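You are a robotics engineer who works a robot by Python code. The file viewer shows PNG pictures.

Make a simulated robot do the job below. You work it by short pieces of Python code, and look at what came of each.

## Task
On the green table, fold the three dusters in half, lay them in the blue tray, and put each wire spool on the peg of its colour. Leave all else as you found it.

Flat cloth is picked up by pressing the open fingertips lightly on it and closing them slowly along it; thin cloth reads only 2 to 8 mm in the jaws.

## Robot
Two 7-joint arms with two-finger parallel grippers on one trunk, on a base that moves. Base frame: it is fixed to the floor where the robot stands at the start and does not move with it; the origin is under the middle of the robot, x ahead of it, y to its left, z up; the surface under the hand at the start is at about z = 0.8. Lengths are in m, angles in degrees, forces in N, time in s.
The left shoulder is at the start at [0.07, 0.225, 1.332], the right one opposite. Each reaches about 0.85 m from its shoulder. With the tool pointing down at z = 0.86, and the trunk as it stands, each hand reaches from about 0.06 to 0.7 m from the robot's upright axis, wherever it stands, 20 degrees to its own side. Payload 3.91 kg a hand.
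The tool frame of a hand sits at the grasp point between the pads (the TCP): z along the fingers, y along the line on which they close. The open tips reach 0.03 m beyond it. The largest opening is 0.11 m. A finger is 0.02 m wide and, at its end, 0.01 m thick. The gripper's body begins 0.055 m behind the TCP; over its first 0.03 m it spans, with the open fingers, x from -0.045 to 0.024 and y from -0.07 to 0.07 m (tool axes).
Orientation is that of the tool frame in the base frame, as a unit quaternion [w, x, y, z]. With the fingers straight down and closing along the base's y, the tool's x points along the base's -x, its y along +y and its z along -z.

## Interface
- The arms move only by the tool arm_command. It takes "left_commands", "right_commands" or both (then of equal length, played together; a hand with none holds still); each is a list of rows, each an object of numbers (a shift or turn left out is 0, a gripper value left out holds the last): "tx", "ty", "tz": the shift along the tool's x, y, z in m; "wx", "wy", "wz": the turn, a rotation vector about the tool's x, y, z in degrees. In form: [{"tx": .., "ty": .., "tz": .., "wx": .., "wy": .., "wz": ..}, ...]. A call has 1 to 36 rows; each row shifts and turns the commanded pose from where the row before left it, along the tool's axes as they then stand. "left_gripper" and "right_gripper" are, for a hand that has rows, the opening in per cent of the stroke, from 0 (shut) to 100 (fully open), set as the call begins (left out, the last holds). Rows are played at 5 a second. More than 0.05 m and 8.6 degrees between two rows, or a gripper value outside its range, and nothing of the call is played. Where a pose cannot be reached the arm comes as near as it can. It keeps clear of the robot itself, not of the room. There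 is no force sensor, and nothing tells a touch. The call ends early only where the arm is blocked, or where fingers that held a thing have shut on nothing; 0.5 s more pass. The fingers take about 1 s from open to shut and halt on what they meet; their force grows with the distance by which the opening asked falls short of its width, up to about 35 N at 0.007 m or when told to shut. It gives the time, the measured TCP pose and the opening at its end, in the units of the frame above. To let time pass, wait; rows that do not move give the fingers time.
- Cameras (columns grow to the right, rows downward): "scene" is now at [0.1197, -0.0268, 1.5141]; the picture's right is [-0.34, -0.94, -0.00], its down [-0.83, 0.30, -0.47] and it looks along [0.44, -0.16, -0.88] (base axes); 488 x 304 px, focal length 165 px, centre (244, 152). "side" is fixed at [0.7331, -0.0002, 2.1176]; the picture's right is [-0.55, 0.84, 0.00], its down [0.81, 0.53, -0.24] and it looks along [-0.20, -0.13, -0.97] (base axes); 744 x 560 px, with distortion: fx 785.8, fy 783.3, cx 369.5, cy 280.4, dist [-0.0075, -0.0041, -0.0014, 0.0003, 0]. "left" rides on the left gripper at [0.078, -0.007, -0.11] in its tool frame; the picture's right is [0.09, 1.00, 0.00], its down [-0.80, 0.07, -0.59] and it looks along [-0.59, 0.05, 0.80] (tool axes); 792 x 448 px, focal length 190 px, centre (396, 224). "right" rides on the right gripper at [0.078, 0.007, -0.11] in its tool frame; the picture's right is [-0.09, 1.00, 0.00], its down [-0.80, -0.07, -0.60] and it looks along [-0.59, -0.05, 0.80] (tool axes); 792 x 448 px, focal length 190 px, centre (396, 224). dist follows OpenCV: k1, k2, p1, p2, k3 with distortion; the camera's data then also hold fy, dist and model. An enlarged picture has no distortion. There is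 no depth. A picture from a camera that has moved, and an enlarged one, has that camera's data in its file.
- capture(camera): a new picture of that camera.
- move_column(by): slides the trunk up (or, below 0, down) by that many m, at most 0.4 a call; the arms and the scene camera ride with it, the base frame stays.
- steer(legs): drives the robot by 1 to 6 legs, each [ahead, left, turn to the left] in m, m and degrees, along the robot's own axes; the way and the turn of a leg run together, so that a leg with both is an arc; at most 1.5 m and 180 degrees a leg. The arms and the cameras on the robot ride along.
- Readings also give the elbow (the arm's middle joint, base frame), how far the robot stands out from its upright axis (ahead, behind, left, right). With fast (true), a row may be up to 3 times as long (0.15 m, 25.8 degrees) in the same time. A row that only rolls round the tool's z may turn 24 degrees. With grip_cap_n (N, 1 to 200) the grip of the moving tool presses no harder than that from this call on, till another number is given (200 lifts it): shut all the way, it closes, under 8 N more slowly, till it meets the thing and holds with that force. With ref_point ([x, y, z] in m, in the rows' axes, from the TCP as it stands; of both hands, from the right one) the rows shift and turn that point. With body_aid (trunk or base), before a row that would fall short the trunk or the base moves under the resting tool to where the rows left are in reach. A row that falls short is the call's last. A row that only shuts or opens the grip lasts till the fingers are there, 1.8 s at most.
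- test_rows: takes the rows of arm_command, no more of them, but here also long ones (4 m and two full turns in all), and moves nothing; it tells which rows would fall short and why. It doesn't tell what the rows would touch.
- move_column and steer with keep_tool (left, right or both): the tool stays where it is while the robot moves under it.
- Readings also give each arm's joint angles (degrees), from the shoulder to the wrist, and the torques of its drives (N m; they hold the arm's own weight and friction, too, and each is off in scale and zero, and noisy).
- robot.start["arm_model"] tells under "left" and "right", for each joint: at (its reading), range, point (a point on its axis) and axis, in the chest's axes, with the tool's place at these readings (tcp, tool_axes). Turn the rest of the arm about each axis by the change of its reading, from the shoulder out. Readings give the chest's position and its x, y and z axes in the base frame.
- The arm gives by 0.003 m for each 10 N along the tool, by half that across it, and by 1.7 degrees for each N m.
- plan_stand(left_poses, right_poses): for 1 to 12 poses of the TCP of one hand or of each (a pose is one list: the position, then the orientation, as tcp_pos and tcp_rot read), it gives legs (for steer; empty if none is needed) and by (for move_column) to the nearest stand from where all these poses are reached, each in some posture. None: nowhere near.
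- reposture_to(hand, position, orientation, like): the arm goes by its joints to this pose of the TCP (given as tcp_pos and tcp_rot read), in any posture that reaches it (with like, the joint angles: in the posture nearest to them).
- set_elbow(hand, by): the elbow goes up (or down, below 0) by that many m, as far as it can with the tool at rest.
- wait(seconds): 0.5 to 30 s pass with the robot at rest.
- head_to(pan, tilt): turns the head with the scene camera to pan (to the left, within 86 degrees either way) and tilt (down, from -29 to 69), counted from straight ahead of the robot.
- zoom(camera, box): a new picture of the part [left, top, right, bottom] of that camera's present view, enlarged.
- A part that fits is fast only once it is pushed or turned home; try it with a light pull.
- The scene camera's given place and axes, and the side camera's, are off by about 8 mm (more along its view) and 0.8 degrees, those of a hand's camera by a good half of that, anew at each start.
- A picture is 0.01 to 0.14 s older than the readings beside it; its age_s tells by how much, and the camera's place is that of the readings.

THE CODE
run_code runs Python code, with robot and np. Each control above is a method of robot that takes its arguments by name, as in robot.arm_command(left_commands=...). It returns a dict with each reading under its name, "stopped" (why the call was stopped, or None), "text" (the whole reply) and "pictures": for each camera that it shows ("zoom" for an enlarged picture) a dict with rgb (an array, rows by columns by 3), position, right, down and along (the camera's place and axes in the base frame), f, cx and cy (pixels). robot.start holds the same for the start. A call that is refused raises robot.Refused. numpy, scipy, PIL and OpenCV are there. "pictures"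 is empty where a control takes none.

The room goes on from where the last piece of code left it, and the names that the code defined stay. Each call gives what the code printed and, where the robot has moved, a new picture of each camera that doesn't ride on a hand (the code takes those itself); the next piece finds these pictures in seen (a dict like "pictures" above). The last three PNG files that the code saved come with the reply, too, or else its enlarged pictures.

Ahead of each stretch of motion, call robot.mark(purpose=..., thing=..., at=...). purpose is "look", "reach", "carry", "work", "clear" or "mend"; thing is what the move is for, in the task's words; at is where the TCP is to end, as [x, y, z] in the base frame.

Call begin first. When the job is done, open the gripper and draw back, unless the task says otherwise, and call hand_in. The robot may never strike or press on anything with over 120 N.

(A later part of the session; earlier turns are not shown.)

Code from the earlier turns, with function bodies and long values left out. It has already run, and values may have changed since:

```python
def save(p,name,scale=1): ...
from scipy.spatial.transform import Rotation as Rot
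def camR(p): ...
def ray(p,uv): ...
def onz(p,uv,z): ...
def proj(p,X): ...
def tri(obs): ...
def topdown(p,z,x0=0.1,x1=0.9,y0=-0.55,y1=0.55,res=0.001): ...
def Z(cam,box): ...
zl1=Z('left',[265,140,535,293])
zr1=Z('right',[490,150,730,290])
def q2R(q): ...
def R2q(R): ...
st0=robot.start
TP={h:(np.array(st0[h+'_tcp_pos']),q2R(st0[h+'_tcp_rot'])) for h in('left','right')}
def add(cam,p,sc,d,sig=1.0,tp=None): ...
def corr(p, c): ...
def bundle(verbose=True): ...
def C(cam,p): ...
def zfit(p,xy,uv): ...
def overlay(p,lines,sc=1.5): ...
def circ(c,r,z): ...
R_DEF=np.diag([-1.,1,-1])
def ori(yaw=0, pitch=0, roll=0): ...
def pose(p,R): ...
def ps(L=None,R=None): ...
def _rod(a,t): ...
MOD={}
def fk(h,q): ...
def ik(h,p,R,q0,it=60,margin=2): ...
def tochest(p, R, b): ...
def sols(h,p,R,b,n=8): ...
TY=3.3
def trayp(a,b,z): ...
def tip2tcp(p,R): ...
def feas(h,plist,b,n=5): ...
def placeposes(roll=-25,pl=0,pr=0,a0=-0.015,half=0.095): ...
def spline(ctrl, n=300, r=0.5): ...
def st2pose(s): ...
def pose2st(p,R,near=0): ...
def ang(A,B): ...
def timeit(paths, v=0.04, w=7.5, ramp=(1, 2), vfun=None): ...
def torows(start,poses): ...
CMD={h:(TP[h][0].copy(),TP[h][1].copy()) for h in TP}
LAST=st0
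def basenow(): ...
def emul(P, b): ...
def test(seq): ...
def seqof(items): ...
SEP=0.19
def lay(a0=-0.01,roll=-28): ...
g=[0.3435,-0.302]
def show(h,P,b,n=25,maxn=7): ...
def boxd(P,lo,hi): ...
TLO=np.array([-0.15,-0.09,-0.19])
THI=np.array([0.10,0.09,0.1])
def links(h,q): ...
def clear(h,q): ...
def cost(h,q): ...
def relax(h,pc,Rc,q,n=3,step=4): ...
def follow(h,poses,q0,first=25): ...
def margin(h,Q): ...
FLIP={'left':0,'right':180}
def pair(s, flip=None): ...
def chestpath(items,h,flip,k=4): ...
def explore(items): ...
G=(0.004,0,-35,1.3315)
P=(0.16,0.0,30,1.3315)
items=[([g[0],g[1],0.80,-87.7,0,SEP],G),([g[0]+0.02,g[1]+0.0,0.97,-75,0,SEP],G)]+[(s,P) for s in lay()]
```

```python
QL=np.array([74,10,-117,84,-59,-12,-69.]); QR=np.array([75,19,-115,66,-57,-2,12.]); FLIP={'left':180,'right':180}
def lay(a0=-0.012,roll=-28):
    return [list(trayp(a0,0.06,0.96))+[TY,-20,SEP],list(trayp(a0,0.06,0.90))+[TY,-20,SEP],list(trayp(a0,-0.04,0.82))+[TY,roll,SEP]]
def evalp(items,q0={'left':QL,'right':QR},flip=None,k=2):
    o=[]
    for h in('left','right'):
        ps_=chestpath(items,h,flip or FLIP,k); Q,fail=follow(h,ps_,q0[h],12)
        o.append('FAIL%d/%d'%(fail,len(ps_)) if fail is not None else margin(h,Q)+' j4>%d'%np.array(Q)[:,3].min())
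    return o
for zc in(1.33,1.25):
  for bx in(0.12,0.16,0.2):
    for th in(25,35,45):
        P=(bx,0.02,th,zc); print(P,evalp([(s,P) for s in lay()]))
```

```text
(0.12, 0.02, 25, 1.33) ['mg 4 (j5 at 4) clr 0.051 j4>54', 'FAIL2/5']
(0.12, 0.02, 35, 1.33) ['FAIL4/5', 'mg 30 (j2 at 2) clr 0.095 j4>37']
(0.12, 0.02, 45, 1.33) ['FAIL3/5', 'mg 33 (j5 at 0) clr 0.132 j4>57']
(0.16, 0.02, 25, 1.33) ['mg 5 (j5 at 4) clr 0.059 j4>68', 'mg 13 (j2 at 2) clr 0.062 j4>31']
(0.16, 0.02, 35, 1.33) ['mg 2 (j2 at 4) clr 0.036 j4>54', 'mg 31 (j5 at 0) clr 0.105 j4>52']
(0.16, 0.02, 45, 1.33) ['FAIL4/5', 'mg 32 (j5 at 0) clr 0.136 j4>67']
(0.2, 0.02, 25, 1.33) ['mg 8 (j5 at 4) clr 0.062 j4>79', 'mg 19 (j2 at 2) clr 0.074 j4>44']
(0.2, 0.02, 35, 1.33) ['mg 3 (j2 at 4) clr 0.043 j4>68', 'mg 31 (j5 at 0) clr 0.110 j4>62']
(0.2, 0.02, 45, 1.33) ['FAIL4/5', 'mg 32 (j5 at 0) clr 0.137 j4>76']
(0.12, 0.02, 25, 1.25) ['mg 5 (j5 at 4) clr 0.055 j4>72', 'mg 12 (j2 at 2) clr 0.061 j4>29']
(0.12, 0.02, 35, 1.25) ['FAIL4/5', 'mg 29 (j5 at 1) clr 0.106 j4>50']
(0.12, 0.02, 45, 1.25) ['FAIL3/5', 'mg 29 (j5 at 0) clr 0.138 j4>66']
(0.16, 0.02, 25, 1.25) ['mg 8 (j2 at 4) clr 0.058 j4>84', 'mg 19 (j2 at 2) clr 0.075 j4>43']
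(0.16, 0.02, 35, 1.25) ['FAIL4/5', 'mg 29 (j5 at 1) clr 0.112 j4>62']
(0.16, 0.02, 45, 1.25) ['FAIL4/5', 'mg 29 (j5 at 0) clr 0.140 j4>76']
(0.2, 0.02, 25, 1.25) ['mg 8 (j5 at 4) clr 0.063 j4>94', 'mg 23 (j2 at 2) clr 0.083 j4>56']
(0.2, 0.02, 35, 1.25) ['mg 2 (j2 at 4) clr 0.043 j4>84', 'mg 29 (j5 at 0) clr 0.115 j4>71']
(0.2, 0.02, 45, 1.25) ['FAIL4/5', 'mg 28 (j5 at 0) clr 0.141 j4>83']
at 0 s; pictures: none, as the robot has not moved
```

```python
DC={'grey':(0.3435,-0.302,-87.7),'pink':(0.3265,-0.024,-87.7),'cream':(0.309,0.254,-87.4)}
def pickitems(n,b,alongx=False):
    x,y,yw=DC[n]; yw+=90*alongx
    return [([x,y,0.80,yw,0,SEP],b),([x+0.02,y,0.97,yw,0,SEP],b)]
for n,bs in {'cream':[(0.16,0.02,25),(0.12,0.02,25),(0.06,0.02,25),(0.0,0.02,25),(0.06,0.02,40)],'pink':[(0.16,0.02,25),(0.12,0.02,25),(0.06,0.02,25),(0.0,0.02,25),(0.0,0.0,0),(0.06,0.02,0)],'grey':[(0,0,-20),(0,0,-30),(0,0,-40),(0,0,0)]}.items():
    for b in bs:
        for ax in(False,True): print(n,b,ax,evalp(pickitems(n,b+(1.28,),ax)))
```

```text
cream (0.16, 0.02, 25) False ['FAIL2/3', 'mg 12 (j2 at 1) clr 0.021 j4>106']
cream (0.16, 0.02, 25) True ['FAIL1/3', 'mg 11 (j2 at 0) clr 0.057 j4>82']
cream (0.12, 0.02, 25) False ['mg 7 (j4 at 2) clr 0.136 j4>119', 'mg 18 (j2 at 0) clr 0.057 j4>106']
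cream (0.12, 0.02, 25) True ['FAIL1/3', 'mg 14 (j2 at 0) clr 0.062 j4>79']
cream (0.06, 0.02, 25) False ['mg 16 (j5 at 2) clr 0.159 j4>110', 'mg 22 (j4 at 2) clr 0.084 j4>103']
cream (0.06, 0.02, 25) True ['FAIL2/3', 'mg 17 (j2 at 0) clr 0.071 j4>73']
cream (0.0, 0.02, 25) False ['mg 17 (j5 at 2) clr 0.146 j4>99', 'mg 22 (j5 at 0) clr 0.099 j4>99']
cream (0.0, 0.02, 25) True ['mg 9 (j4 at 2) clr 0.117 j4>117', 'mg 19 (j2 at 0) clr 0.075 j4>64']
cream (0.06, 0.02, 40) False ['mg 23 (j5 at 1) clr 0.121 j4>98', 'mg 11 (j4 at 2) clr 0.092 j4>113']
cream (0.06, 0.02, 40) True ['mg 9 (j4 at 2) clr 0.088 j4>117', 'mg 22 (j5 at 0) clr 0.109 j4>89']
pink (0.16, 0.02, 25) False ['mg 12 (j4 at 2) clr -0.007 j4>114', 'FAIL1/3']
pink (0.16, 0.02, 25) True ['FAIL0/3', 'FAIL2/3']
pink (0.12, 0.02, 25) False ['mg 13 (j2 at 1) clr 0.029 j4>108', 'FAIL1/3']
pink (0.12, 0.02, 25) True ['FAIL1/3', 'FAIL2/3']
pink (0.06, 0.02, 25) False ['mg 15 (j2 at 1) clr 0.064 j4>98', 'FAIL1/3']
pink (0.06, 0.02, 25) True ['FAIL1/3', 'mg 8 (j4 at 2) clr 0.158 j4>118']
pink (0.0, 0.02, 25) False ['mg 13 (j2 at 2) clr 0.061 j4>87', 'FAIL2/3']
pink (0.0, 0.02, 25) True ['mg 2 (j2 at 1) clr 0.028 j4>87', 'mg 14 (j5 at 2) clr 0.161 j4>109']
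pink (0.0, 0.0, 0) False ['mg 19 (j4 at 2) clr 0.122 j4>109', 'mg 16 (j4 at 2) clr 0.137 j4>112']
pink (0.0, 0.0, 0) True ['mg 18 (j4 at 2) clr 0.057 j4>108', 'mg 22 (j5 at 2) clr 0.099 j4>86']
pink (0.06, 0.02, 0) False ['mg 11 (j4 at 2) clr 0.088 j4>115', 'mg 3 (j4 at 2) clr 0.102 j4>122']
pink (0.06, 0.02, 0) True ['mg 10 (j2 at 1) clr -0.003 j4>109', 'mg 24 (j5 at 1) clr 0.105 j4>100']
grey (0, 0, -20) False ['mg 15 (j2 at 0) clr 0.071 j4>76', 'mg 15 (j5 at 2) clr 0.154 j4>89']
grey (0, 0, -20) True ['FAIL0/3', 'mg 18 (j5 at 2) clr 0.118 j4>73']
grey (0, 0, -30) False ['mg 22 (j5 at 0) clr 0.096 j4>86', 'mg 18 (j5 at 2) clr 0.129 j4>79']
grey (0, 0, -30) True ['mg 6 (j2 at 0) clr 0.048 j4>64', 'mg 19 (j5 at 2) clr 0.088 j4>60']
grey (0, 0, -40) False ['mg 22 (j5 at 1) clr 0.120 j4>96', 'mg 20 (j5 at 2) clr 0.101 j4>67']
grey (0, 0, -40) True ['mg 17 (j2 at 0) clr 0.074 j4>77', 'mg 9 (j2 at 0) clr 0.053 j4>40']
grey (0, 0, 0) False ['FAIL0/3', 'mg 2 (j5 at 2) clr 0.186 j4>104']
grey (0, 0, 0) True ['FAIL0/3', 'mg 13 (j5 at 2) clr 0.165 j4>93']
at 0 s; pictures: none, as the robot has not moved
```

```python
B0=basenow(); P=(0.17,0.0,25,1.3315)
x,y,yw=DC['pink']
items=[([x,y,0.86,yw,0,SEP],B0),([x,y,0.80,yw,0,SEP],B0),([x+0.03,y,0.97,yw+5,0,SEP],B0)]+[(s,P) for s in lay()]
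for h in('left','right'):
    for f in(0,180):
        print(h,f,test({h:[emul(pair(s,{'left':f,'right':f})[h],b) for s,b in items]}))
explore(items[1:])
for h,q0 in(('left',QL),('right',QR)):
    pc,Rc=tochest(*pair([x,y,0.92,yw,0,SEP])[h],B0); q,e=ik(h,pc,Rc,q0); q=relax(h,pc,Rc,q,30); print(h,q.round(),e)
    for t in np.linspace(0,1,9):
        qq=MOD[h]['at']*(1-t)+q*t; p,R,Pp,A=fk(h,qq); print('  ',(p+[0,0,1.3315]).round(3),R[:,2].round(2),(Pp[3]+[0,0,1.3315]).round(2))
```

```text
left 0 left hand would fall short: row 1, 2, 3, 4, 5 (row 1: the arm would meet the robot's body; short by 0.142 m and 79.0 degrees; another posture of the arm reaches the last pose; with body_aid the robot looks for a place from which the rows are in reach)
left 180 left hand would fall short: row 3, 4 (row 3: joint 6 at its end (1 is at the shoulder); short by 0.023 m and 1.0 degrees; another posture of the arm reaches the last pose; with body_aid the robot looks for a place from which the rows are in reach)
right 0 right hand would fall short: row 1, 2, 3, 4, 5, 6 (row 1: joint 1, 7 at its end (1 is at the shoulder); short by 0.19 m and 59.0 degrees; another posture of the arm reaches the last pose; with body_aid the robot looks for a place from which the rows are in reach)
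right 180 right hand would fall short: row 1, 2, 3, 4, 5, 6 (row 1: joint 1, 2 at its end (1 is at the shoulder); short by 0.093 m and 30.0 degrees; another posture of the arm reaches the last pose; with body_aid the robot looks for a place from which the rows are in reach)
left 0 [-13   9 -34 106  12 -90 -65] -> [  -5   10  -36  121   13 -112  -60] FAIL 4/17 mg 2 (j6 at 3) clr 0.050
left 0 [  71   23 -117  101  -59  -24   79] -> [  77   -8 -128   73  -78  -14  156] ok mg 5 (j5 at 16) clr 0.068
left 180 [-12   9 -35 106  18 -91 110] -> [  -4   11  -37  121   16 -112  119] FAIL 4/17 mg 2 (j6 at 3) clr 0.052
left 180 [  71   22 -117  101  -59  -24 -101] -> [  80  -10 -132   74  -75  -10  -22] ok mg 8 (j5 at 16) clr 0.065
right 0 [-16   8 -27 108  25 -90  91] -> [  -8    8  -24  122   12 -112   99] FAIL 4/17 mg 3 (j6 at 3) clr 0.061
right 0 [  70   33 -117  105  -57  -25 -114] -> [  85    1 -144   54  -12   22 -170] FAIL 16/17 mg 2 (j7 at 14) clr 0.053
right 180 [  68   34 -114  104  -59  -26   65] -> [ 66  13 -99  51 -40   6 -32] ok mg 7 (j2 at 12) clr 0.051
right 180 [-17   8 -27 108  24 -90 -88] -> [  -8    9  -25  122   14 -112  -83] FAIL 4/17 mg 3 (j6 at 3) clr 0.062
left [  95.   21. -121.  119.  -62.   -9.  -84.] 7.323073652071128e-06
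   [ 0.437 -0.02   0.927] [ 0.01 -0.   -1.  ] [0.14 0.18 1.05]
   [ 0.493 -0.079  1.006] [ 0.4  -0.09 -0.91] [0.19 0.19 1.06]
   [ 0.499 -0.144  1.074] [ 0.63 -0.27 -0.73] [0.24 0.21 1.09]
   [ 0.466 -0.199  1.11 ] [ 0.66 -0.48 -0.58] [0.28 0.23 1.12]
   [ 0.415 -0.224  1.103] [ 0.55 -0.63 -0.55] [0.31 0.25 1.16]
   [ 0.367 -0.208  1.061] [ 0.38 -0.67 -0.64] [0.33 0.26 1.2 ]
   [ 0.337 -0.147  1.006] [ 0.23 -0.55 -0.8 ] [0.35 0.28 1.25]
   [ 0.324 -0.049  0.963] [ 0.11 -0.31 -0.94] [0.36 0.3  1.3 ]
   [0.319 0.071 0.95 ] [-0. -0. -1.] [0.35 0.32 1.35]
right [  96.   33. -123.  123.  -61.  -11.   84.] 7.145938272060428e-06
   [ 0.353 -0.361  1.027] [ 0. -0. -1.] [ 0.13 -0.51  1.39]
   [ 0.336 -0.36   1.005] [ 0.02  0.1  -0.99] [ 0.1  -0.52  1.36]
   [ 0.33  -0.319  0.981] [ 0.03  0.23 -0.97] [ 0.08 -0.52  1.31]
   [ 0.332 -0.251  0.965] [ 0.02  0.37 -0.93] [ 0.1  -0.51  1.27]
   [ 0.332 -0.174  0.962] [-0.02  0.46 -0.89] [ 0.14 -0.5   1.24]
   [ 0.324 -0.107  0.966] [-0.08  0.47 -0.88] [ 0.19 -0.47  1.23]
   [ 0.31  -0.069  0.965] [-0.12  0.4  -0.91] [ 0.25 -0.44  1.24]
   [ 0.305 -0.072  0.957] [-0.1   0.24 -0.97] [ 0.3  -0.41  1.29]
   [ 0.326 -0.119  0.95 ] [-0.  0. -1.] [ 0.33 -0.37  1.35]
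at 0 s; pictures: scene, side
```

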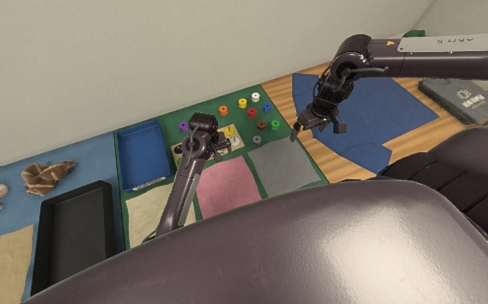

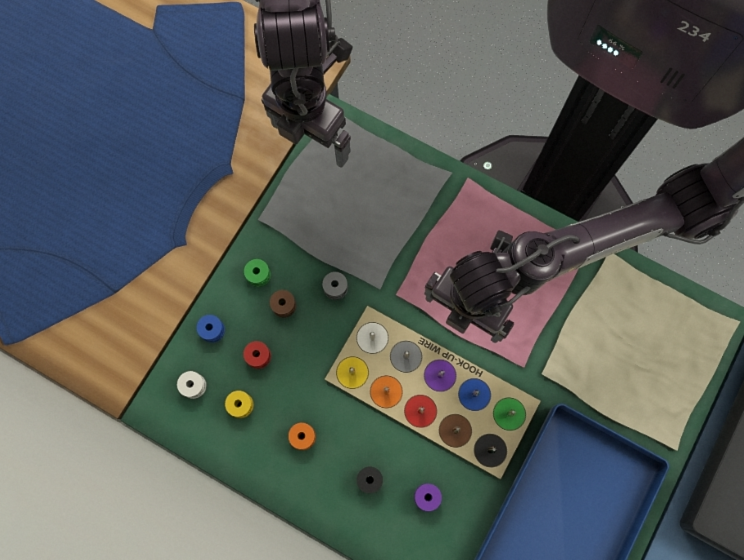

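```python
FLIP={'left':0,'right':180}
DC['pink']=(0.324,-0.024,-87.5)
def brief(r):
    global LAST
    LAST=r
    print('t',r['t'],'stopped',r['stopped'],'base',r['robot x, y, heading'],'chest z',r['chest position'][2])
    for h in('left','right'):
        p=np.array(r[h+'_tcp_pos']); R=q2R(r[h+'_tcp_rot'])
        print(' ',h,p,pose2st(p,R)[3:].round(1),'w',r[h+'_gripper_width'],'err mm',((p-CMD[h][0])*1000).round(1),round(ang(R,CMD[h][1]),1),'q',np.round(r[h+'_joint angles']).astype(int),'tq',r[h+'_joint torques'])
def sync(hs=('left','right')):
    for h in hs: CMD[h]=(np.array(LAST[h+'_tcp_pos']),q2R(np.array(LAST[h+'_tcp_rot'])/np.linalg.norm(LAST[h+'_tcp_rot'])))
x,y,yw=DC['pink']; pre=pair([x,y,0.90,yw,0,SEP])
for h,q0 in(('left',np.array([71,23,-117,101,-59,-24,79.])),('right',np.array([68,34,-114,104,-59,-26,65.]))):
    pc,Rc=tochest(*pre[h],B0); q,e=ik(h,pc,Rc,q0); q=relax(h,pc,Rc,q,10); print(h,q.round(),e)
    robot.mark(purpose='reach',thing='pink duster',at=[float(a) for a in pre[h][0]])
    r=robot.reposture_to(hand=h,position=[float(a) for a in pre[h][0]],orientation=R2q(pre[h][1]),like=[float(a) for a in q])
    CMD[h]=pre[h]; brief(r); print(r['text'][:300])
Lp=robot.capture(camera='left')['pictures']['left']; Rp=robot.capture(camera='right')['pictures']['right']
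save(Lp,'a.png',1.5); save(Rp,'b.png',1.5)
```

```text
left [  91.   21. -121.  117.  -62.  -12.   95.] 3.1880379447006693e-06
t 3.9 stopped None base [0.004, -0.0011, 0.2] chest z 1.3328
  left [0.3195 0.0709 0.9302] [-87.6   0.   -0.2] w 0.11 err mm [-0.4 -0.   0.2] 0.2 q [  89   23 -119  118  -64  -14   94] tq [13.23, 0.87, 9.06, 0.06, -0.16, 0.04, 0.16]
  right [ 0.3591 -0.3654  1.0228] [-0.  -0.1 -0.1] w 0.11 err mm [ 0.1  0.1 -0.1] 0.0 q [-34 106  18 122 -68   2 129] tq [8.69, 8.63, 7.84, -0.53, -0.01, 0.24, 0.05]
t: 3.9
left_tcp_pos: [0.3195, 0.0709, 0.9302]
left_tcp_rot: [0.001, 0.692, 0.722, 0.001]
left_gripper_width: 0.11
left_joint angles: [89.3, 23.3, -118.9, 118.2, -64.1, -14.3, 94.4]
left_joint torques: [13.23, 0.87, 9.06, 0.06, -0.16, 0.04, 0.16]
left_elbow: [0.352, 0.328, 1.32]
right_tcp_pos: [0.359
right [  92.   33. -123.  121.  -61.  -14.   81.] 4.288874205075297e-06
t 9.3 stopped None base [0.004, -0.0011, 0.2] chest z 1.3322
  left [0.3196 0.0715 0.93  ] [-87.6   0.   -0.2] w 0.11 err mm [-0.3  0.6  0. ] 0.2 q [  89   23 -119  118  -64  -14   95] tq [13.64, 0.59, 9.46, 0.01, -0.14, 0.07, 0.16]
  right [ 0.3283 -0.1187  0.93  ] [92.3  0.  -0.3] w 0.11 err mm [0.2 0.2 0. ] 0.4 q [  92   32 -123  121  -62  -14   82] tq [12.71, -0.67, 7.5, 1.87, -0.11, 0.12, 0.08]
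t: 9.3
left_tcp_pos: [0.3196, 0.0715, 0.93]
left_tcp_rot: [0.001, 0.692, 0.722, 0.001]
left_gripper_width: 0.11
left_joint angles: [89.3, 23.2, -118.8, 118.3, -64.2, -14.3, 94.6]
left_joint torques: [13.64, 0.59, 9.46, 0.01, -0.14, 0.07, 0.16]
left_elbow: [0.352, 0.327, 1.319]
right_tcp_pos: [0.3283
at 9 s; pictures: scene, side, a.png, b.png
```

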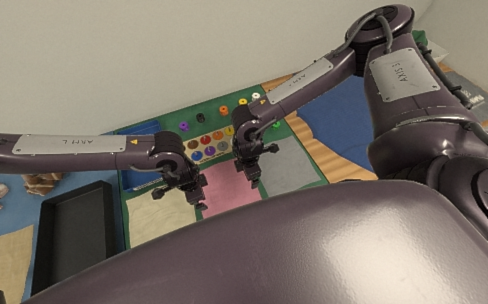

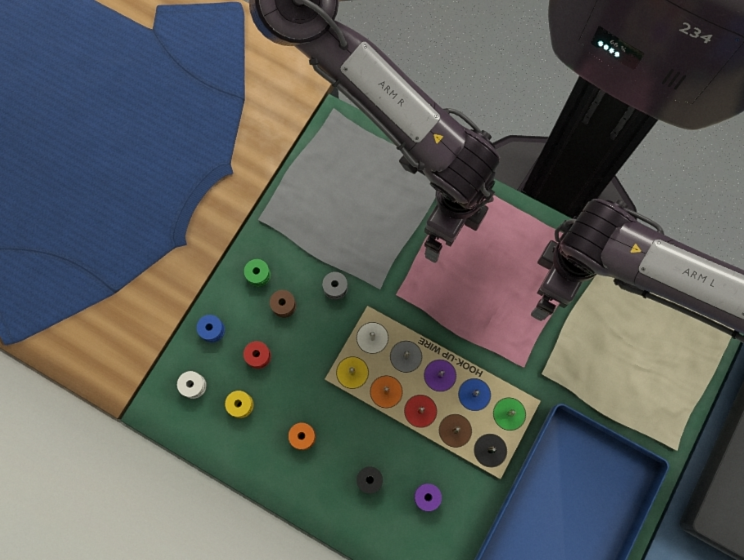

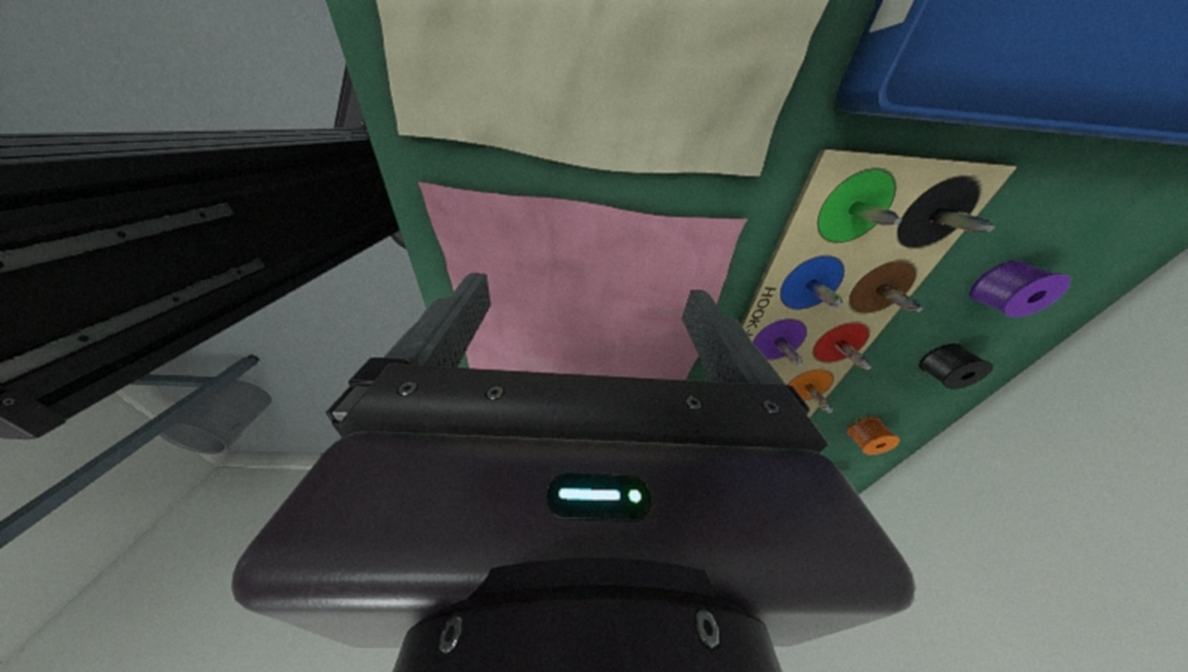

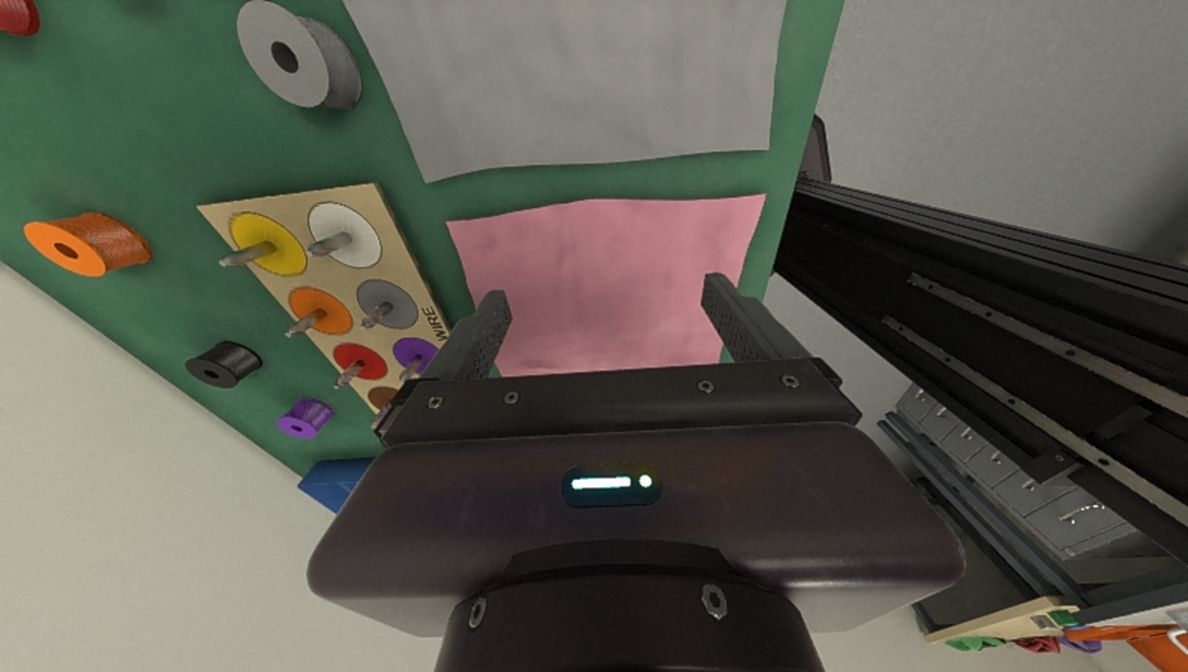

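```python
def tpnow(h): return (np.array(LAST[h+'_tcp_pos']),q2R(LAST[h+'_tcp_rot']))
zl4=Z('left',[470,85,750,315]); tl4=tpnow('left'); save(zl4,'a.png',1.5)
zr4=Z('right',[10,10,330,300]); tr4=tpnow('right'); save(zr4,'b.png',1.5)
print(zl4['rgb'].shape,zr4['rgb'].shape)
P=(0.17,0.0,25,1.3315); B0=basenow()
items=[([x,y,0.80,yw,0,SEP],B0),([x+0.03,y,0.97,yw+5,0,SEP],B0)]+[(s,P) for s in lay()]
print(test(seqof(items)))
```

```text
(448, 792, 3) (448, 792, 3)
every row is in reach
at 9 s; pictures: scene, side, a.png, b.png
```

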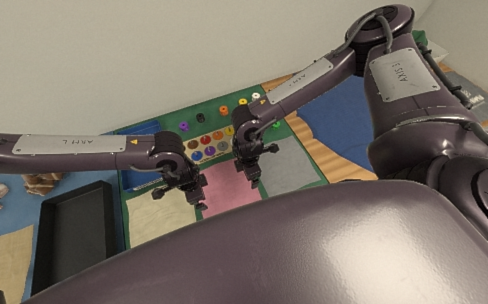

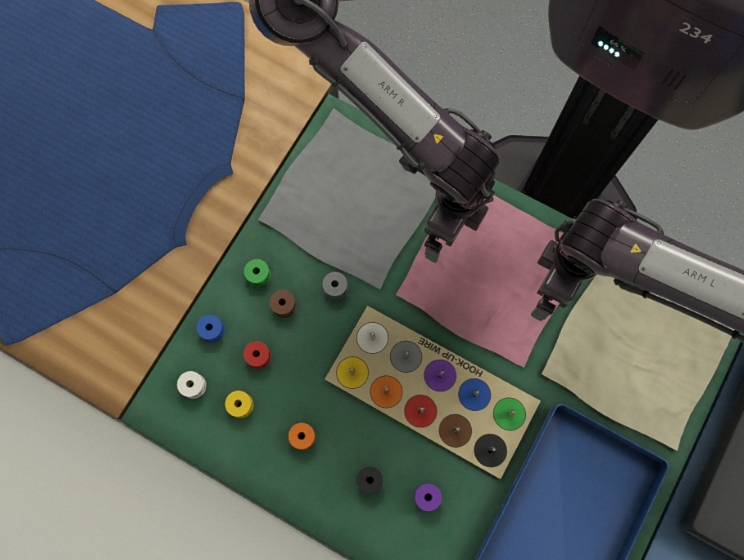

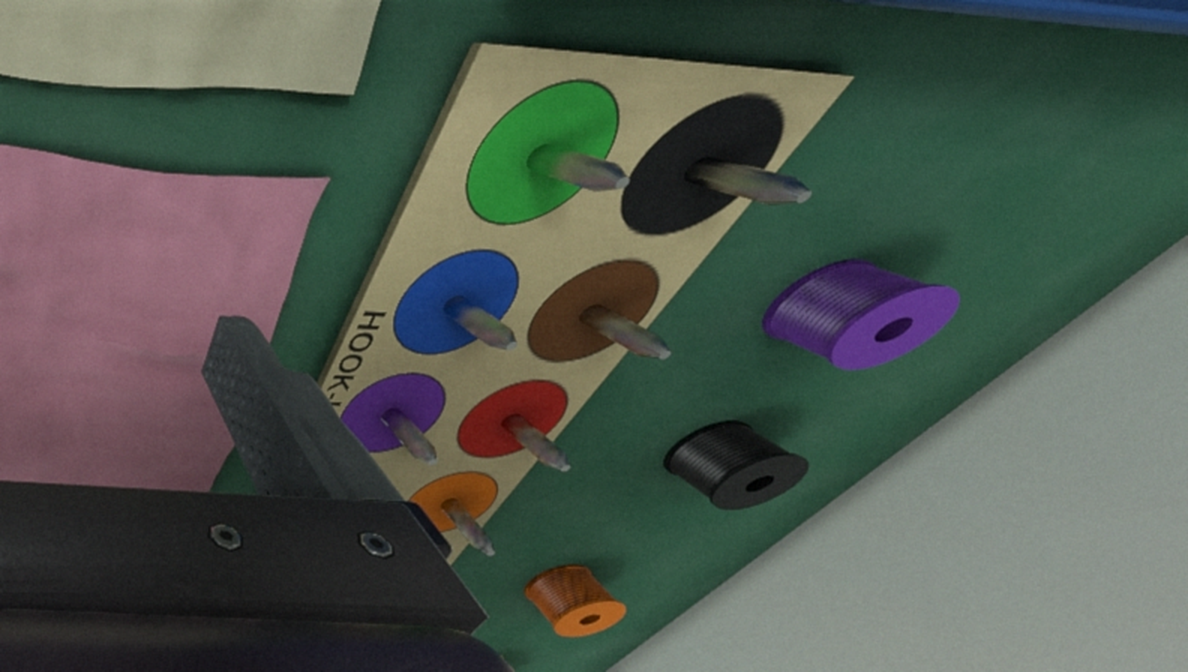

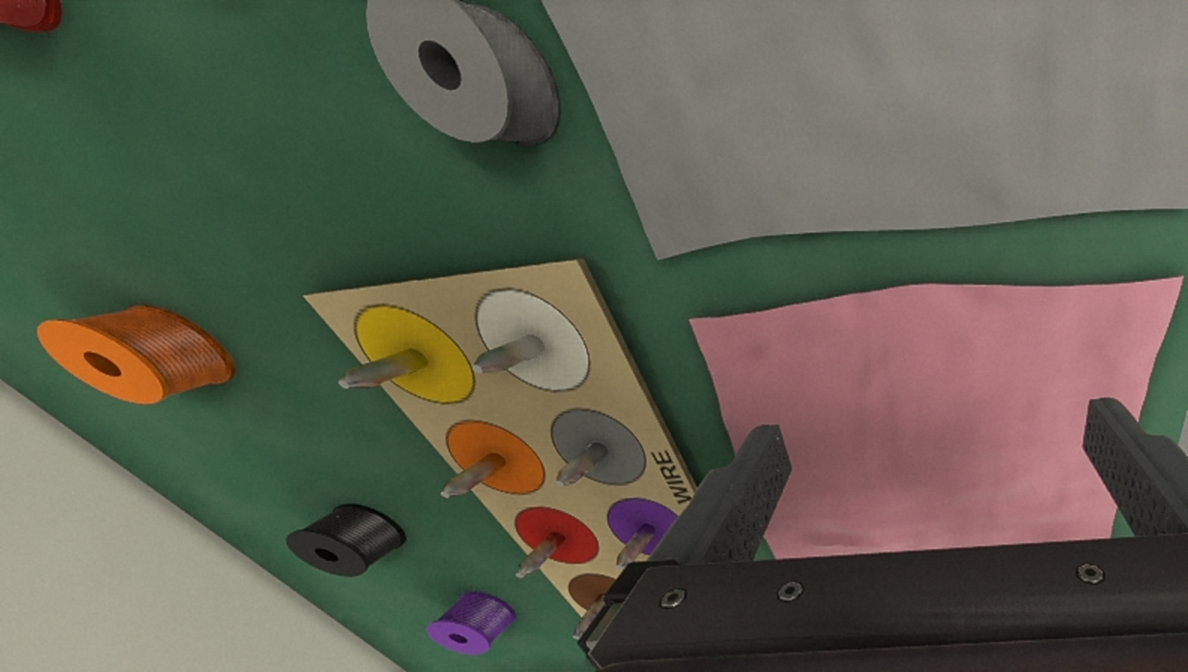

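```python
add('left',zl4,1.5,{'b_NL':(479,43),'b_FL':(854,76),'c_creamFR':(354,95),'c_pinkFL':(330,178),'p_green':(623,182),'p_black':(805,197),'p_blue':(511,344),'p_brown':(665,355),'p_purple':(433,460),'p_red':(566,468),'p_orange':(491,552),'s_purple':(894,329),'s_black':(760,484),'s_orange':(590,619)},1.2,tl4)
add('right',zr4,1.5,{'b_NR':(577,260),'b_FR':(303,295),'c_greyFL':(659,259),'c_pinkFR':(690,319),'p_yellow':(344,384),'p_white':(479,370),'p_orange':(446,494),'p_grey':(562,484),'p_red':(520,575),'s_grey':(440,65),'s_orange':(102,364),'s_black':(326,555),'s_purple':(458,638)},1.2,tr4)
CAL,PT,ZZ=bundle()
print(zfit(C('left',zl1),PT['b_NL'],np.array([1118,246])/1.5),zfit(C('right',zr1),PT['b_NL'],np.array([932,157])/1.5),zfit(C('left',zl4),PT['b_NL'],np.array([470,46])/1.5),zfit(C('right',zr4),PT['b_NR'],np.array([585,261])/1.5))
print('pink NL',onz(C('left',Lp),np.array([419,183])/1.5,0.803),'NR',onz(C('right',Rp),np.array([765,194])/1.5,0.803),'cream NR',onz(C('left',Lp),np.array([399,135])/1.5,0.803))
save(overlay(C('right',zr4),[circ(PT['s_'+k],0.021,z) for k in('grey','orange','black') for z in(ZZ['s'],0.798)]),'a.png')
save(overlay(C('left',zl4),[circ(PT['s_'+k],0.021,z) for k in('purple','orange','black') for z in(ZZ['s'],0.798)]+[circ(PT['p_'+k],0.0045,z) for k in('green','black','blue') for z in(ZZ['b'],0.834)]),'b.png')
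```

```text
cost 38.498345305269964 291
left [ 1.2955  1.176  -0.6131] [0.0236 0.4809 0.3578]
right [-5.0055  2.5688 -2.5012] [ 0.3957 -0.1986 -0.0709]
scene [-0.3441 -1.7499  6.2668] [-0.3991  0.3235  0.5178]
side [ 0.4357 -0.3642 -0.7452] [ 0.2242 -0.4125  0.3494]
{'c': np.float64(0.8052618948280009), 'b': np.float64(0.8060160950907497), 'p': np.float64(0.8437809912458191), 's': np.float64(0.8277090586600225)} [0.0011 0.0008 0.0007 0.0008] [ 0.0095  0.0301  0.0247 -0.0644  0.0243  0.0443]
b_FL [0.6197 0.1662 0.806 ] [0.6077 0.5489 0.7987]
b_FR [ 0.6408 -0.1629  0.806 ] [0.6733 0.5726 0.8027]
b_NL [0.4754 0.1572 0.806 ] [0.3947 0.434  0.7888]
b_NR [ 0.4955 -0.1716  0.806 ] [0.4588 0.413  0.8002]
c_creamFL [0.4241 0.384  0.8078] [0.5786 1.3321 1.0688]
c_creamFR [0.4357 0.1362 0.8075] [0.327  0.4793 0.8672]
c_greyFL [ 0.4586 -0.1697  0.8022] [0.3909 0.3307 0.8898]
c_greyFR [ 0.4701 -0.4199  0.8038] [0.6341 0.7271 0.9091]
c_pinkFL [0.4414 0.1064 0.8066] [0.3289 0.4292 0.8575]
c_pinkFR [ 0.4523 -0.142   0.8036] [0.3799 0.326  0.8982]
p_black [0.5901 0.1292 0.8438] [0.6006 0.5308 0.7606]
p_blue [0.5256 0.06   0.8438] [0.4435 0.4179 0.7621]
p_brown [0.5937 0.0644 0.8438] [0.5112 0.5125 0.7611]
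p_green [0.5218 0.1252 0.8439] [0.4426 0.4507 0.7559]
p_grey [ 0.5338 -0.0695  0.8437] [0.4451 0.371  0.7601]
p_orange [ 0.601  -0.0655  0.8438] [0.5913 0.5684 0.7651]
p_purple [ 0.5296 -0.0048  0.8437] [0.4104 0.3751 0.7586]
p_red [ 0.5974 -0.0005  0.8438] [0.5079 0.5009 0.7621]
p_white [ 0.5376 -0.1342  0.8438] [0.556  0.5104 0.7647]
p_yellow [ 0.6053 -0.1305  0.8438] [0.594  0.5267 0.7633]
s_black [ 0.7368 -0.0104  0.8277] [0.6898 0.6334 0.8055]
s_blue [ 0.6747 -0.3715  0.8277] [0.7885 0.7112 0.8148]
s_brown [ 0.5725 -0.2939  0.8277] [0.6273 0.572  0.8074]
s_green [ 0.5517 -0.3617  0.8277] [0.5971 0.5249 0.8008]
s_grey [ 0.4978 -0.2368  0.8277] [0.4088 0.3636 0.7922]
s_orange [ 0.7388 -0.1407  0.8277] [0.7356 0.6076 0.8051]
s_purple [0.7087 0.0821 0.8277] [0.6737 0.6082 0.8029]
s_red [ 0.6685 -0.2796  0.8277] [0.7875 0.7302 0.8121]
s_white [ 0.7695 -0.342   0.8277] [0.9103 0.8422 0.8129]
s_yellow [ 0.7522 -0.2568  0.8277] [0.8345 0.7657 0.8124]
[('left', 'T_ff+', array([-2.9,  4.4])), ('right', 'T_fn-', array([1.9, 0.1])), ('right', 'T_ff+', array([-2.1, -0.4])), ('left', 'b_NL', array([ 2.5, -0. ]))]
(np.float64(0.8001999999999967), np.float64(0.9650418983829511)) (np.float64(0.8004999999999967), np.float64(0.16852019488801054)) (np.float64(0.7991999999999968), np.float64(2.83920655172483)) (np.float64(0.8001999999999967), np.float64(1.55505885744383))
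pink NL [0.1894 0.098  0.803 ] NR [ 0.2008 -0.1499  0.803 ] cream NR [0.1826 0.1263 0.803 ]
at 9 s; pictures: a.png, b.png
```

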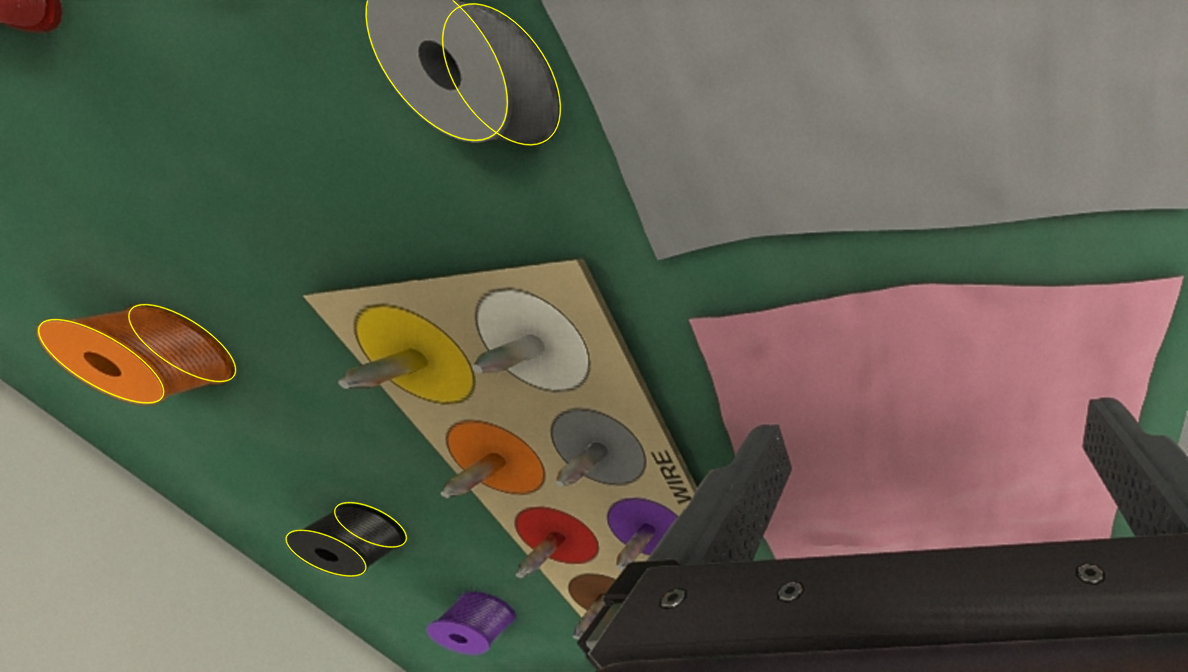

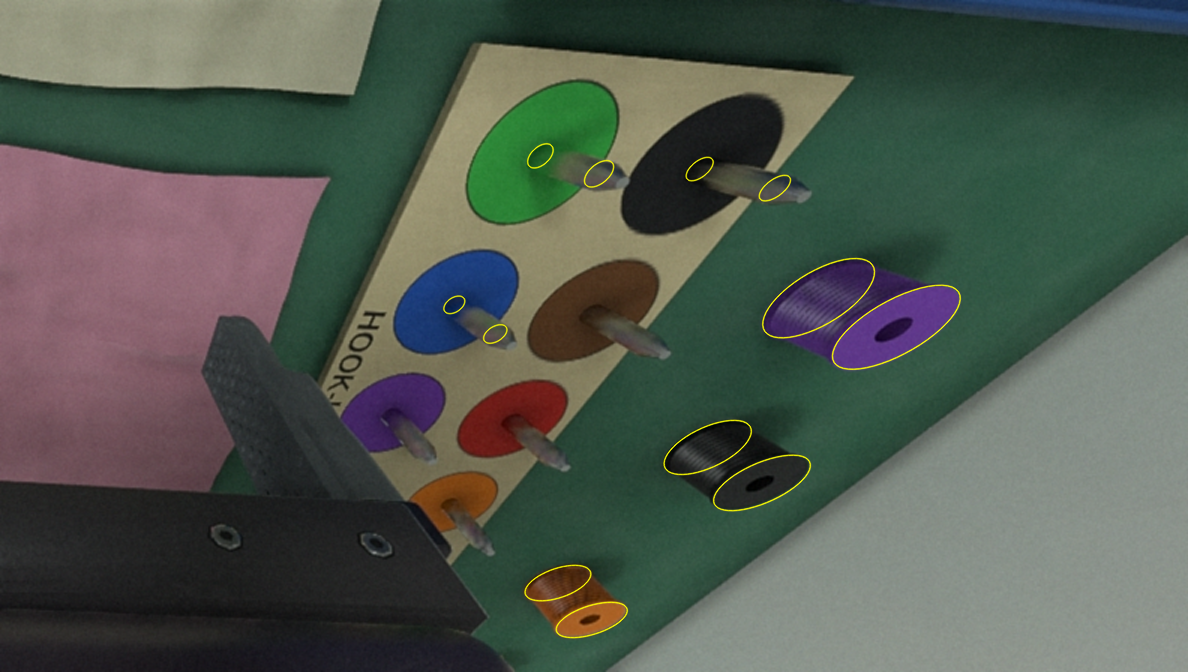

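```python
def run(seq,grip=None,dry=True,hold=0,**kw):
    a={}
    for h in seq:
        rows=torows(CMD[h],seq[h])+[{'tx':0.0}]*hold; a[h+'_commands']=rows
    if dry:
        tx=robot.test_rows(**a)['text']
        if 'every row is in reach' not in tx: print('NOT RUN:',tx); raise RuntimeError(tx)
    for h in seq:
        if grip is not None:
            gv=grip[h] if isinstance(grip,dict) else grip
            if gv is not None: a[h+'_gripper']=float(gv)
    r=robot.arm_command(**a,**kw)
    for h in seq: CMD[h]=seq[h][-1]
    print('rows',len(rows)); brief(r)
    if r['stopped']: raise RuntimeError(r['text'])
    return r
def pairpath(ctrl,r=0.5,**kw):
    V=spline(ctrl,r=r); Ps=[pair(s) for s in V]
    return timeit({h:[p[h] for p in Ps] for h in('left','right')},**kw)
def fl(p): return [round(float(a),4) for a in p]
cur=[x,y,0.90,yw,0,SEP]
DC['pink']=(0.322,-0.024,-87.5); x,y,yw=DC['pink']
tgt=[x,y,0.8005,yw,0,SEP]
robot.mark(purpose='reach',thing='pink duster',at=fl(pair(tgt)['right'][0]))
r=run(pairpath([cur,[x,y,0.84,yw,0,SEP],tgt],v=0.03,ramp=(1,3),vfun=lambda h,p,s:0.03 if p[2]>0.845 else 0.012),grip=50); cur=tgt
def hz(box=(230,90,560,276)):
    a=Z('left',box); b=Z('right',box); save(a,'l.png'); save(b,'r.png'); return a,b
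hz()
```

```text
rows 7
t 11.0 stopped None base [0.004, -0.0011, 0.2] chest z 1.3326
  left [0.3176 0.0709 0.8316] [-87.4  -0.2  -0. ] w 0.0552 err mm [-0.3 -0.   1.1] 0.2 q [  78   19 -126  104  -53  -21   85] tq [13.29, -0.11, 7.82, 0.47, -0.18, 0.1, 0.14]
  right [ 0.326  -0.1189  0.8312] [92.3 -0.2  0.1] w 0.0552 err mm [-0.1  0.   0.7] 0.3 q [  77   29 -125  107  -52  -22   72] tq [11.51, -0.43, 6.33, 2.3, 0.08, 0.33, 0.0]
at 11 s; pictures: scene, side, l.png, r.png
```

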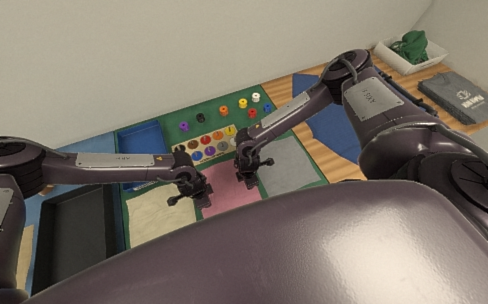

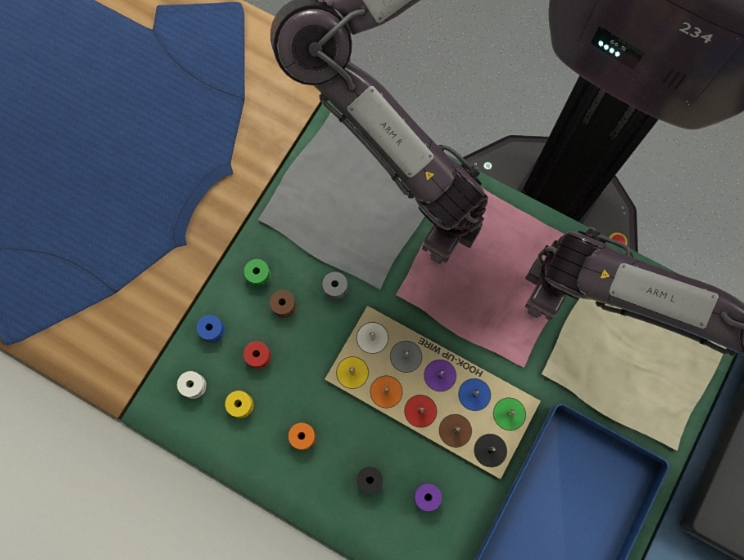

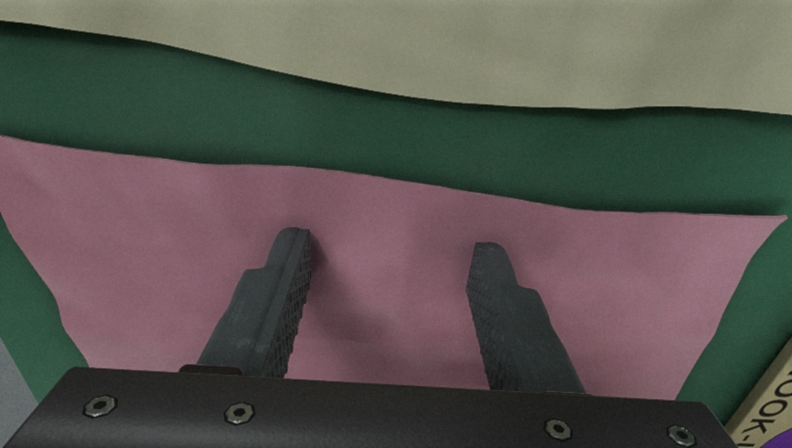

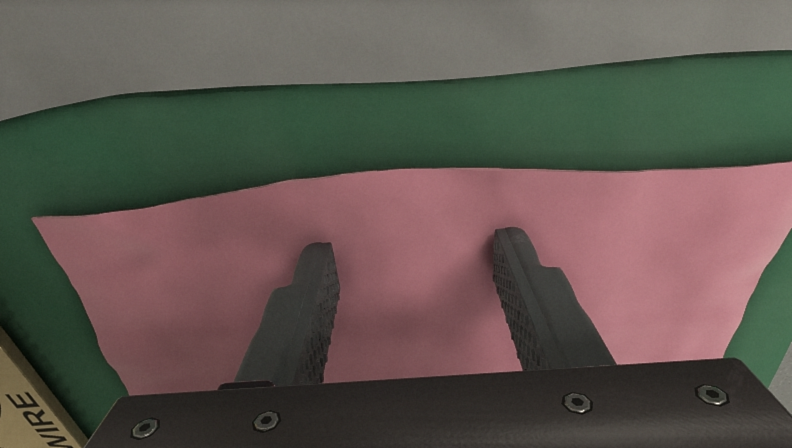

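```python
tgt=[x,y,0.7995,yw,0,SEP]
robot.mark(purpose='work',thing='pink duster',at=fl(pair(tgt)['right'][0]))
pp=pair(tgt)
r=run({h:[pp[h]] for h in pp},grip=0,hold=8,grip_cap_n=7); cur=tgt
hz()
```

```text
rows 9
t 13.2 stopped None base [0.004, -0.0011, 0.2] chest z 1.3325
  left [0.3178 0.0707 0.8315] [-87.4  -0.2  -0. ] w 0.046 err mm [-0.1 -0.2  2. ] 0.2 q [  78   18 -126  104  -53  -20   85] tq [12.37, -0.58, 7.36, -0.04, -0.11, 0.08, 0.18]
  right [ 0.3257 -0.1184  0.8311] [92.6 -0.2 -0.1] w 0.0313 err mm [-0.4  0.5  1.6] 0.3 q [  77   29 -125  106  -52  -22   71] tq [11.53, -0.43, 5.92, 1.99, 0.05, 0.23, 0.04]
at 13 s; pictures: scene, side, l.png, r.png
```

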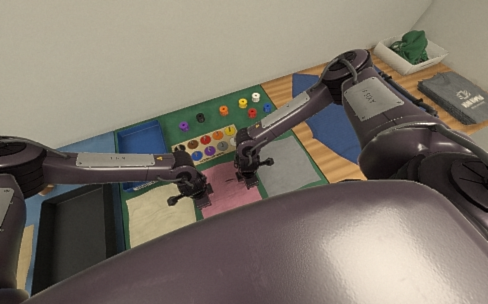

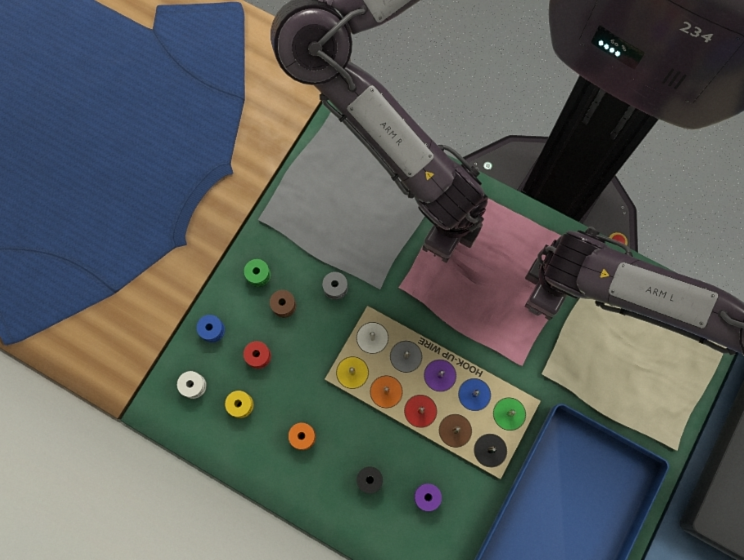

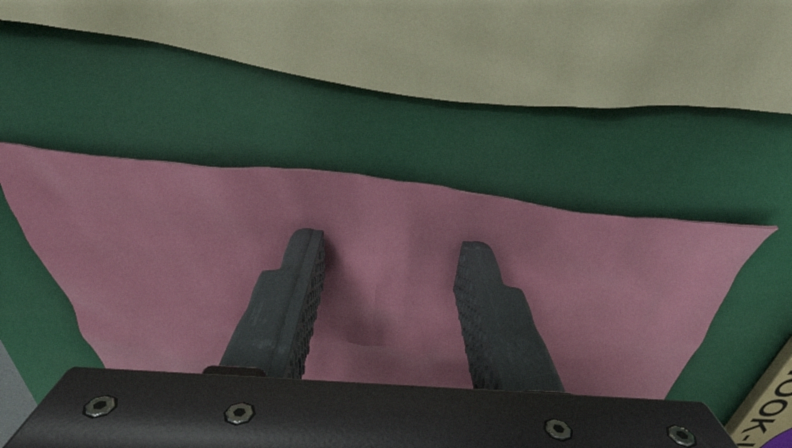

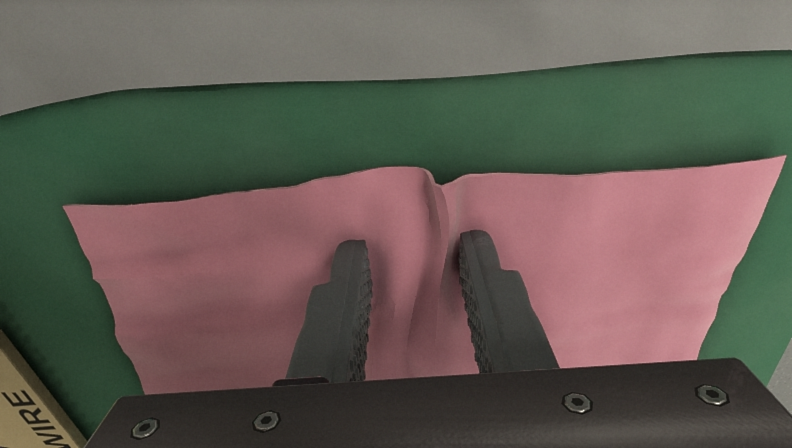

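```python
def grip(g,hold=1,**kw):
    a={}
    for h,val in g.items(): a[h+'_commands']=[{'tx':0.0}]*hold; a[h+'_gripper']=float(val)
    r=robot.arm_command(**a,**kw); brief(r); return r
grip({'left':31,'right':24},grip_cap_n=200)
grip({'left':19,'right':17})
hz()
```

```text
t 13.9 stopped None base [0.004, -0.0011, 0.2] chest z 1.3325
  left [0.3181 0.0707 0.8315] [-87.6  -0.2  -0. ] w 0.0323 err mm [ 0.2 -0.2  2. ] 0.2 q [  78   19 -126  104  -53  -20   85] tq [12.7, 0.92, 6.96, 0.27, -0.24, -0.03, 0.11]
  right [ 0.3258 -0.1183  0.8311] [92.8 -0.1 -0.1] w 0.0248 err mm [-0.3  0.6  1.6] 0.3 q [  77   29 -125  106  -52  -22   71] tq [11.44, -0.09, 5.57, 1.96, 0.05, 0.22, 0.03]
t 14.7 stopped None base [0.004, -0.0011, 0.2] chest z 1.3325
  left [0.3181 0.0708 0.8315] [-87.6  -0.1  -0.1] w 0.0202 err mm [ 0.2 -0.1  2. ] 0.1 q [  78   19 -126  104  -53  -21   85] tq [12.08, 0.5, 6.85, 0.51, -0.18, 0.3, 0.12]
  right [ 0.3256 -0.1185  0.8311] [92.8 -0.1 -0.1] w 0.0172 err mm [-0.5  0.4  1.6] 0.3 q [  77   29 -125  107  -52  -22   71] tq [11.62, 0.72, 5.45, 2.02, -0.19, 0.19, 0.06]
at 15 s; pictures: scene, side, l.png, r.png
```

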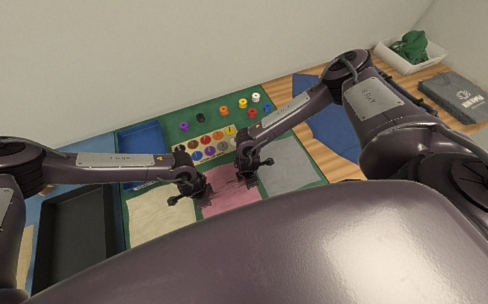

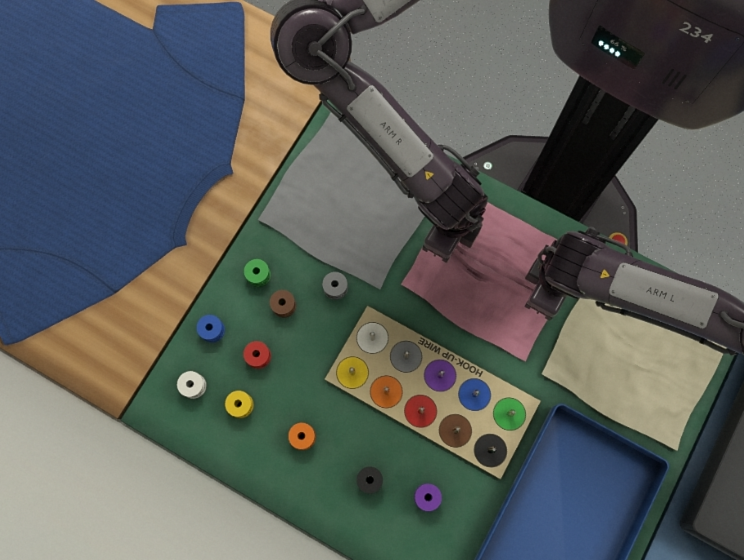

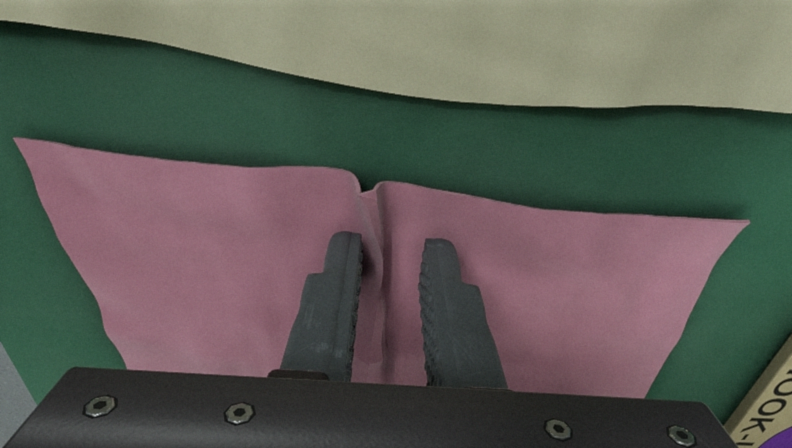

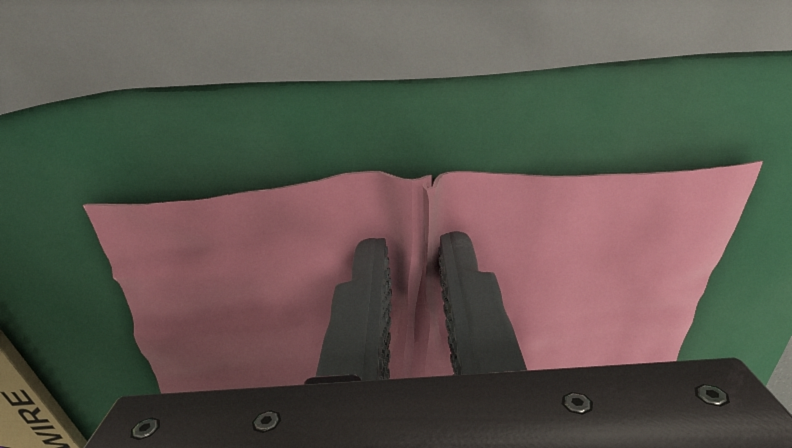

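```python
grip({'left':0,'right':0})
hz()
save(Z('side',[380,170,600,380]),'s.png')
```

```text
t 19.9 stopped None base [0.004, -0.0011, 0.2] chest z 1.3325
  left [0.3166 0.0707 0.8315] [-87.6  -0.    0.2] w 0.0023 err mm [-1.3 -0.2  2. ] 0.2 q [  78   19 -126  104  -53  -20   85] tq [13.9, 0.66, 7.41, -0.72, -0.26, -0.69, 0.14]
  right [ 0.3256 -0.1182  0.8311] [92.4 -0.1 -0.1] w 0.0029 err mm [-0.5  0.7  1.6] 0.1 q [  77   29 -125  106  -52  -22   71] tq [11.52, -0.09, 5.87, 2.17, 0.11, 0.28, 0.02]
at 20 s; pictures: scene, side, l.png, r.png, s.png
```

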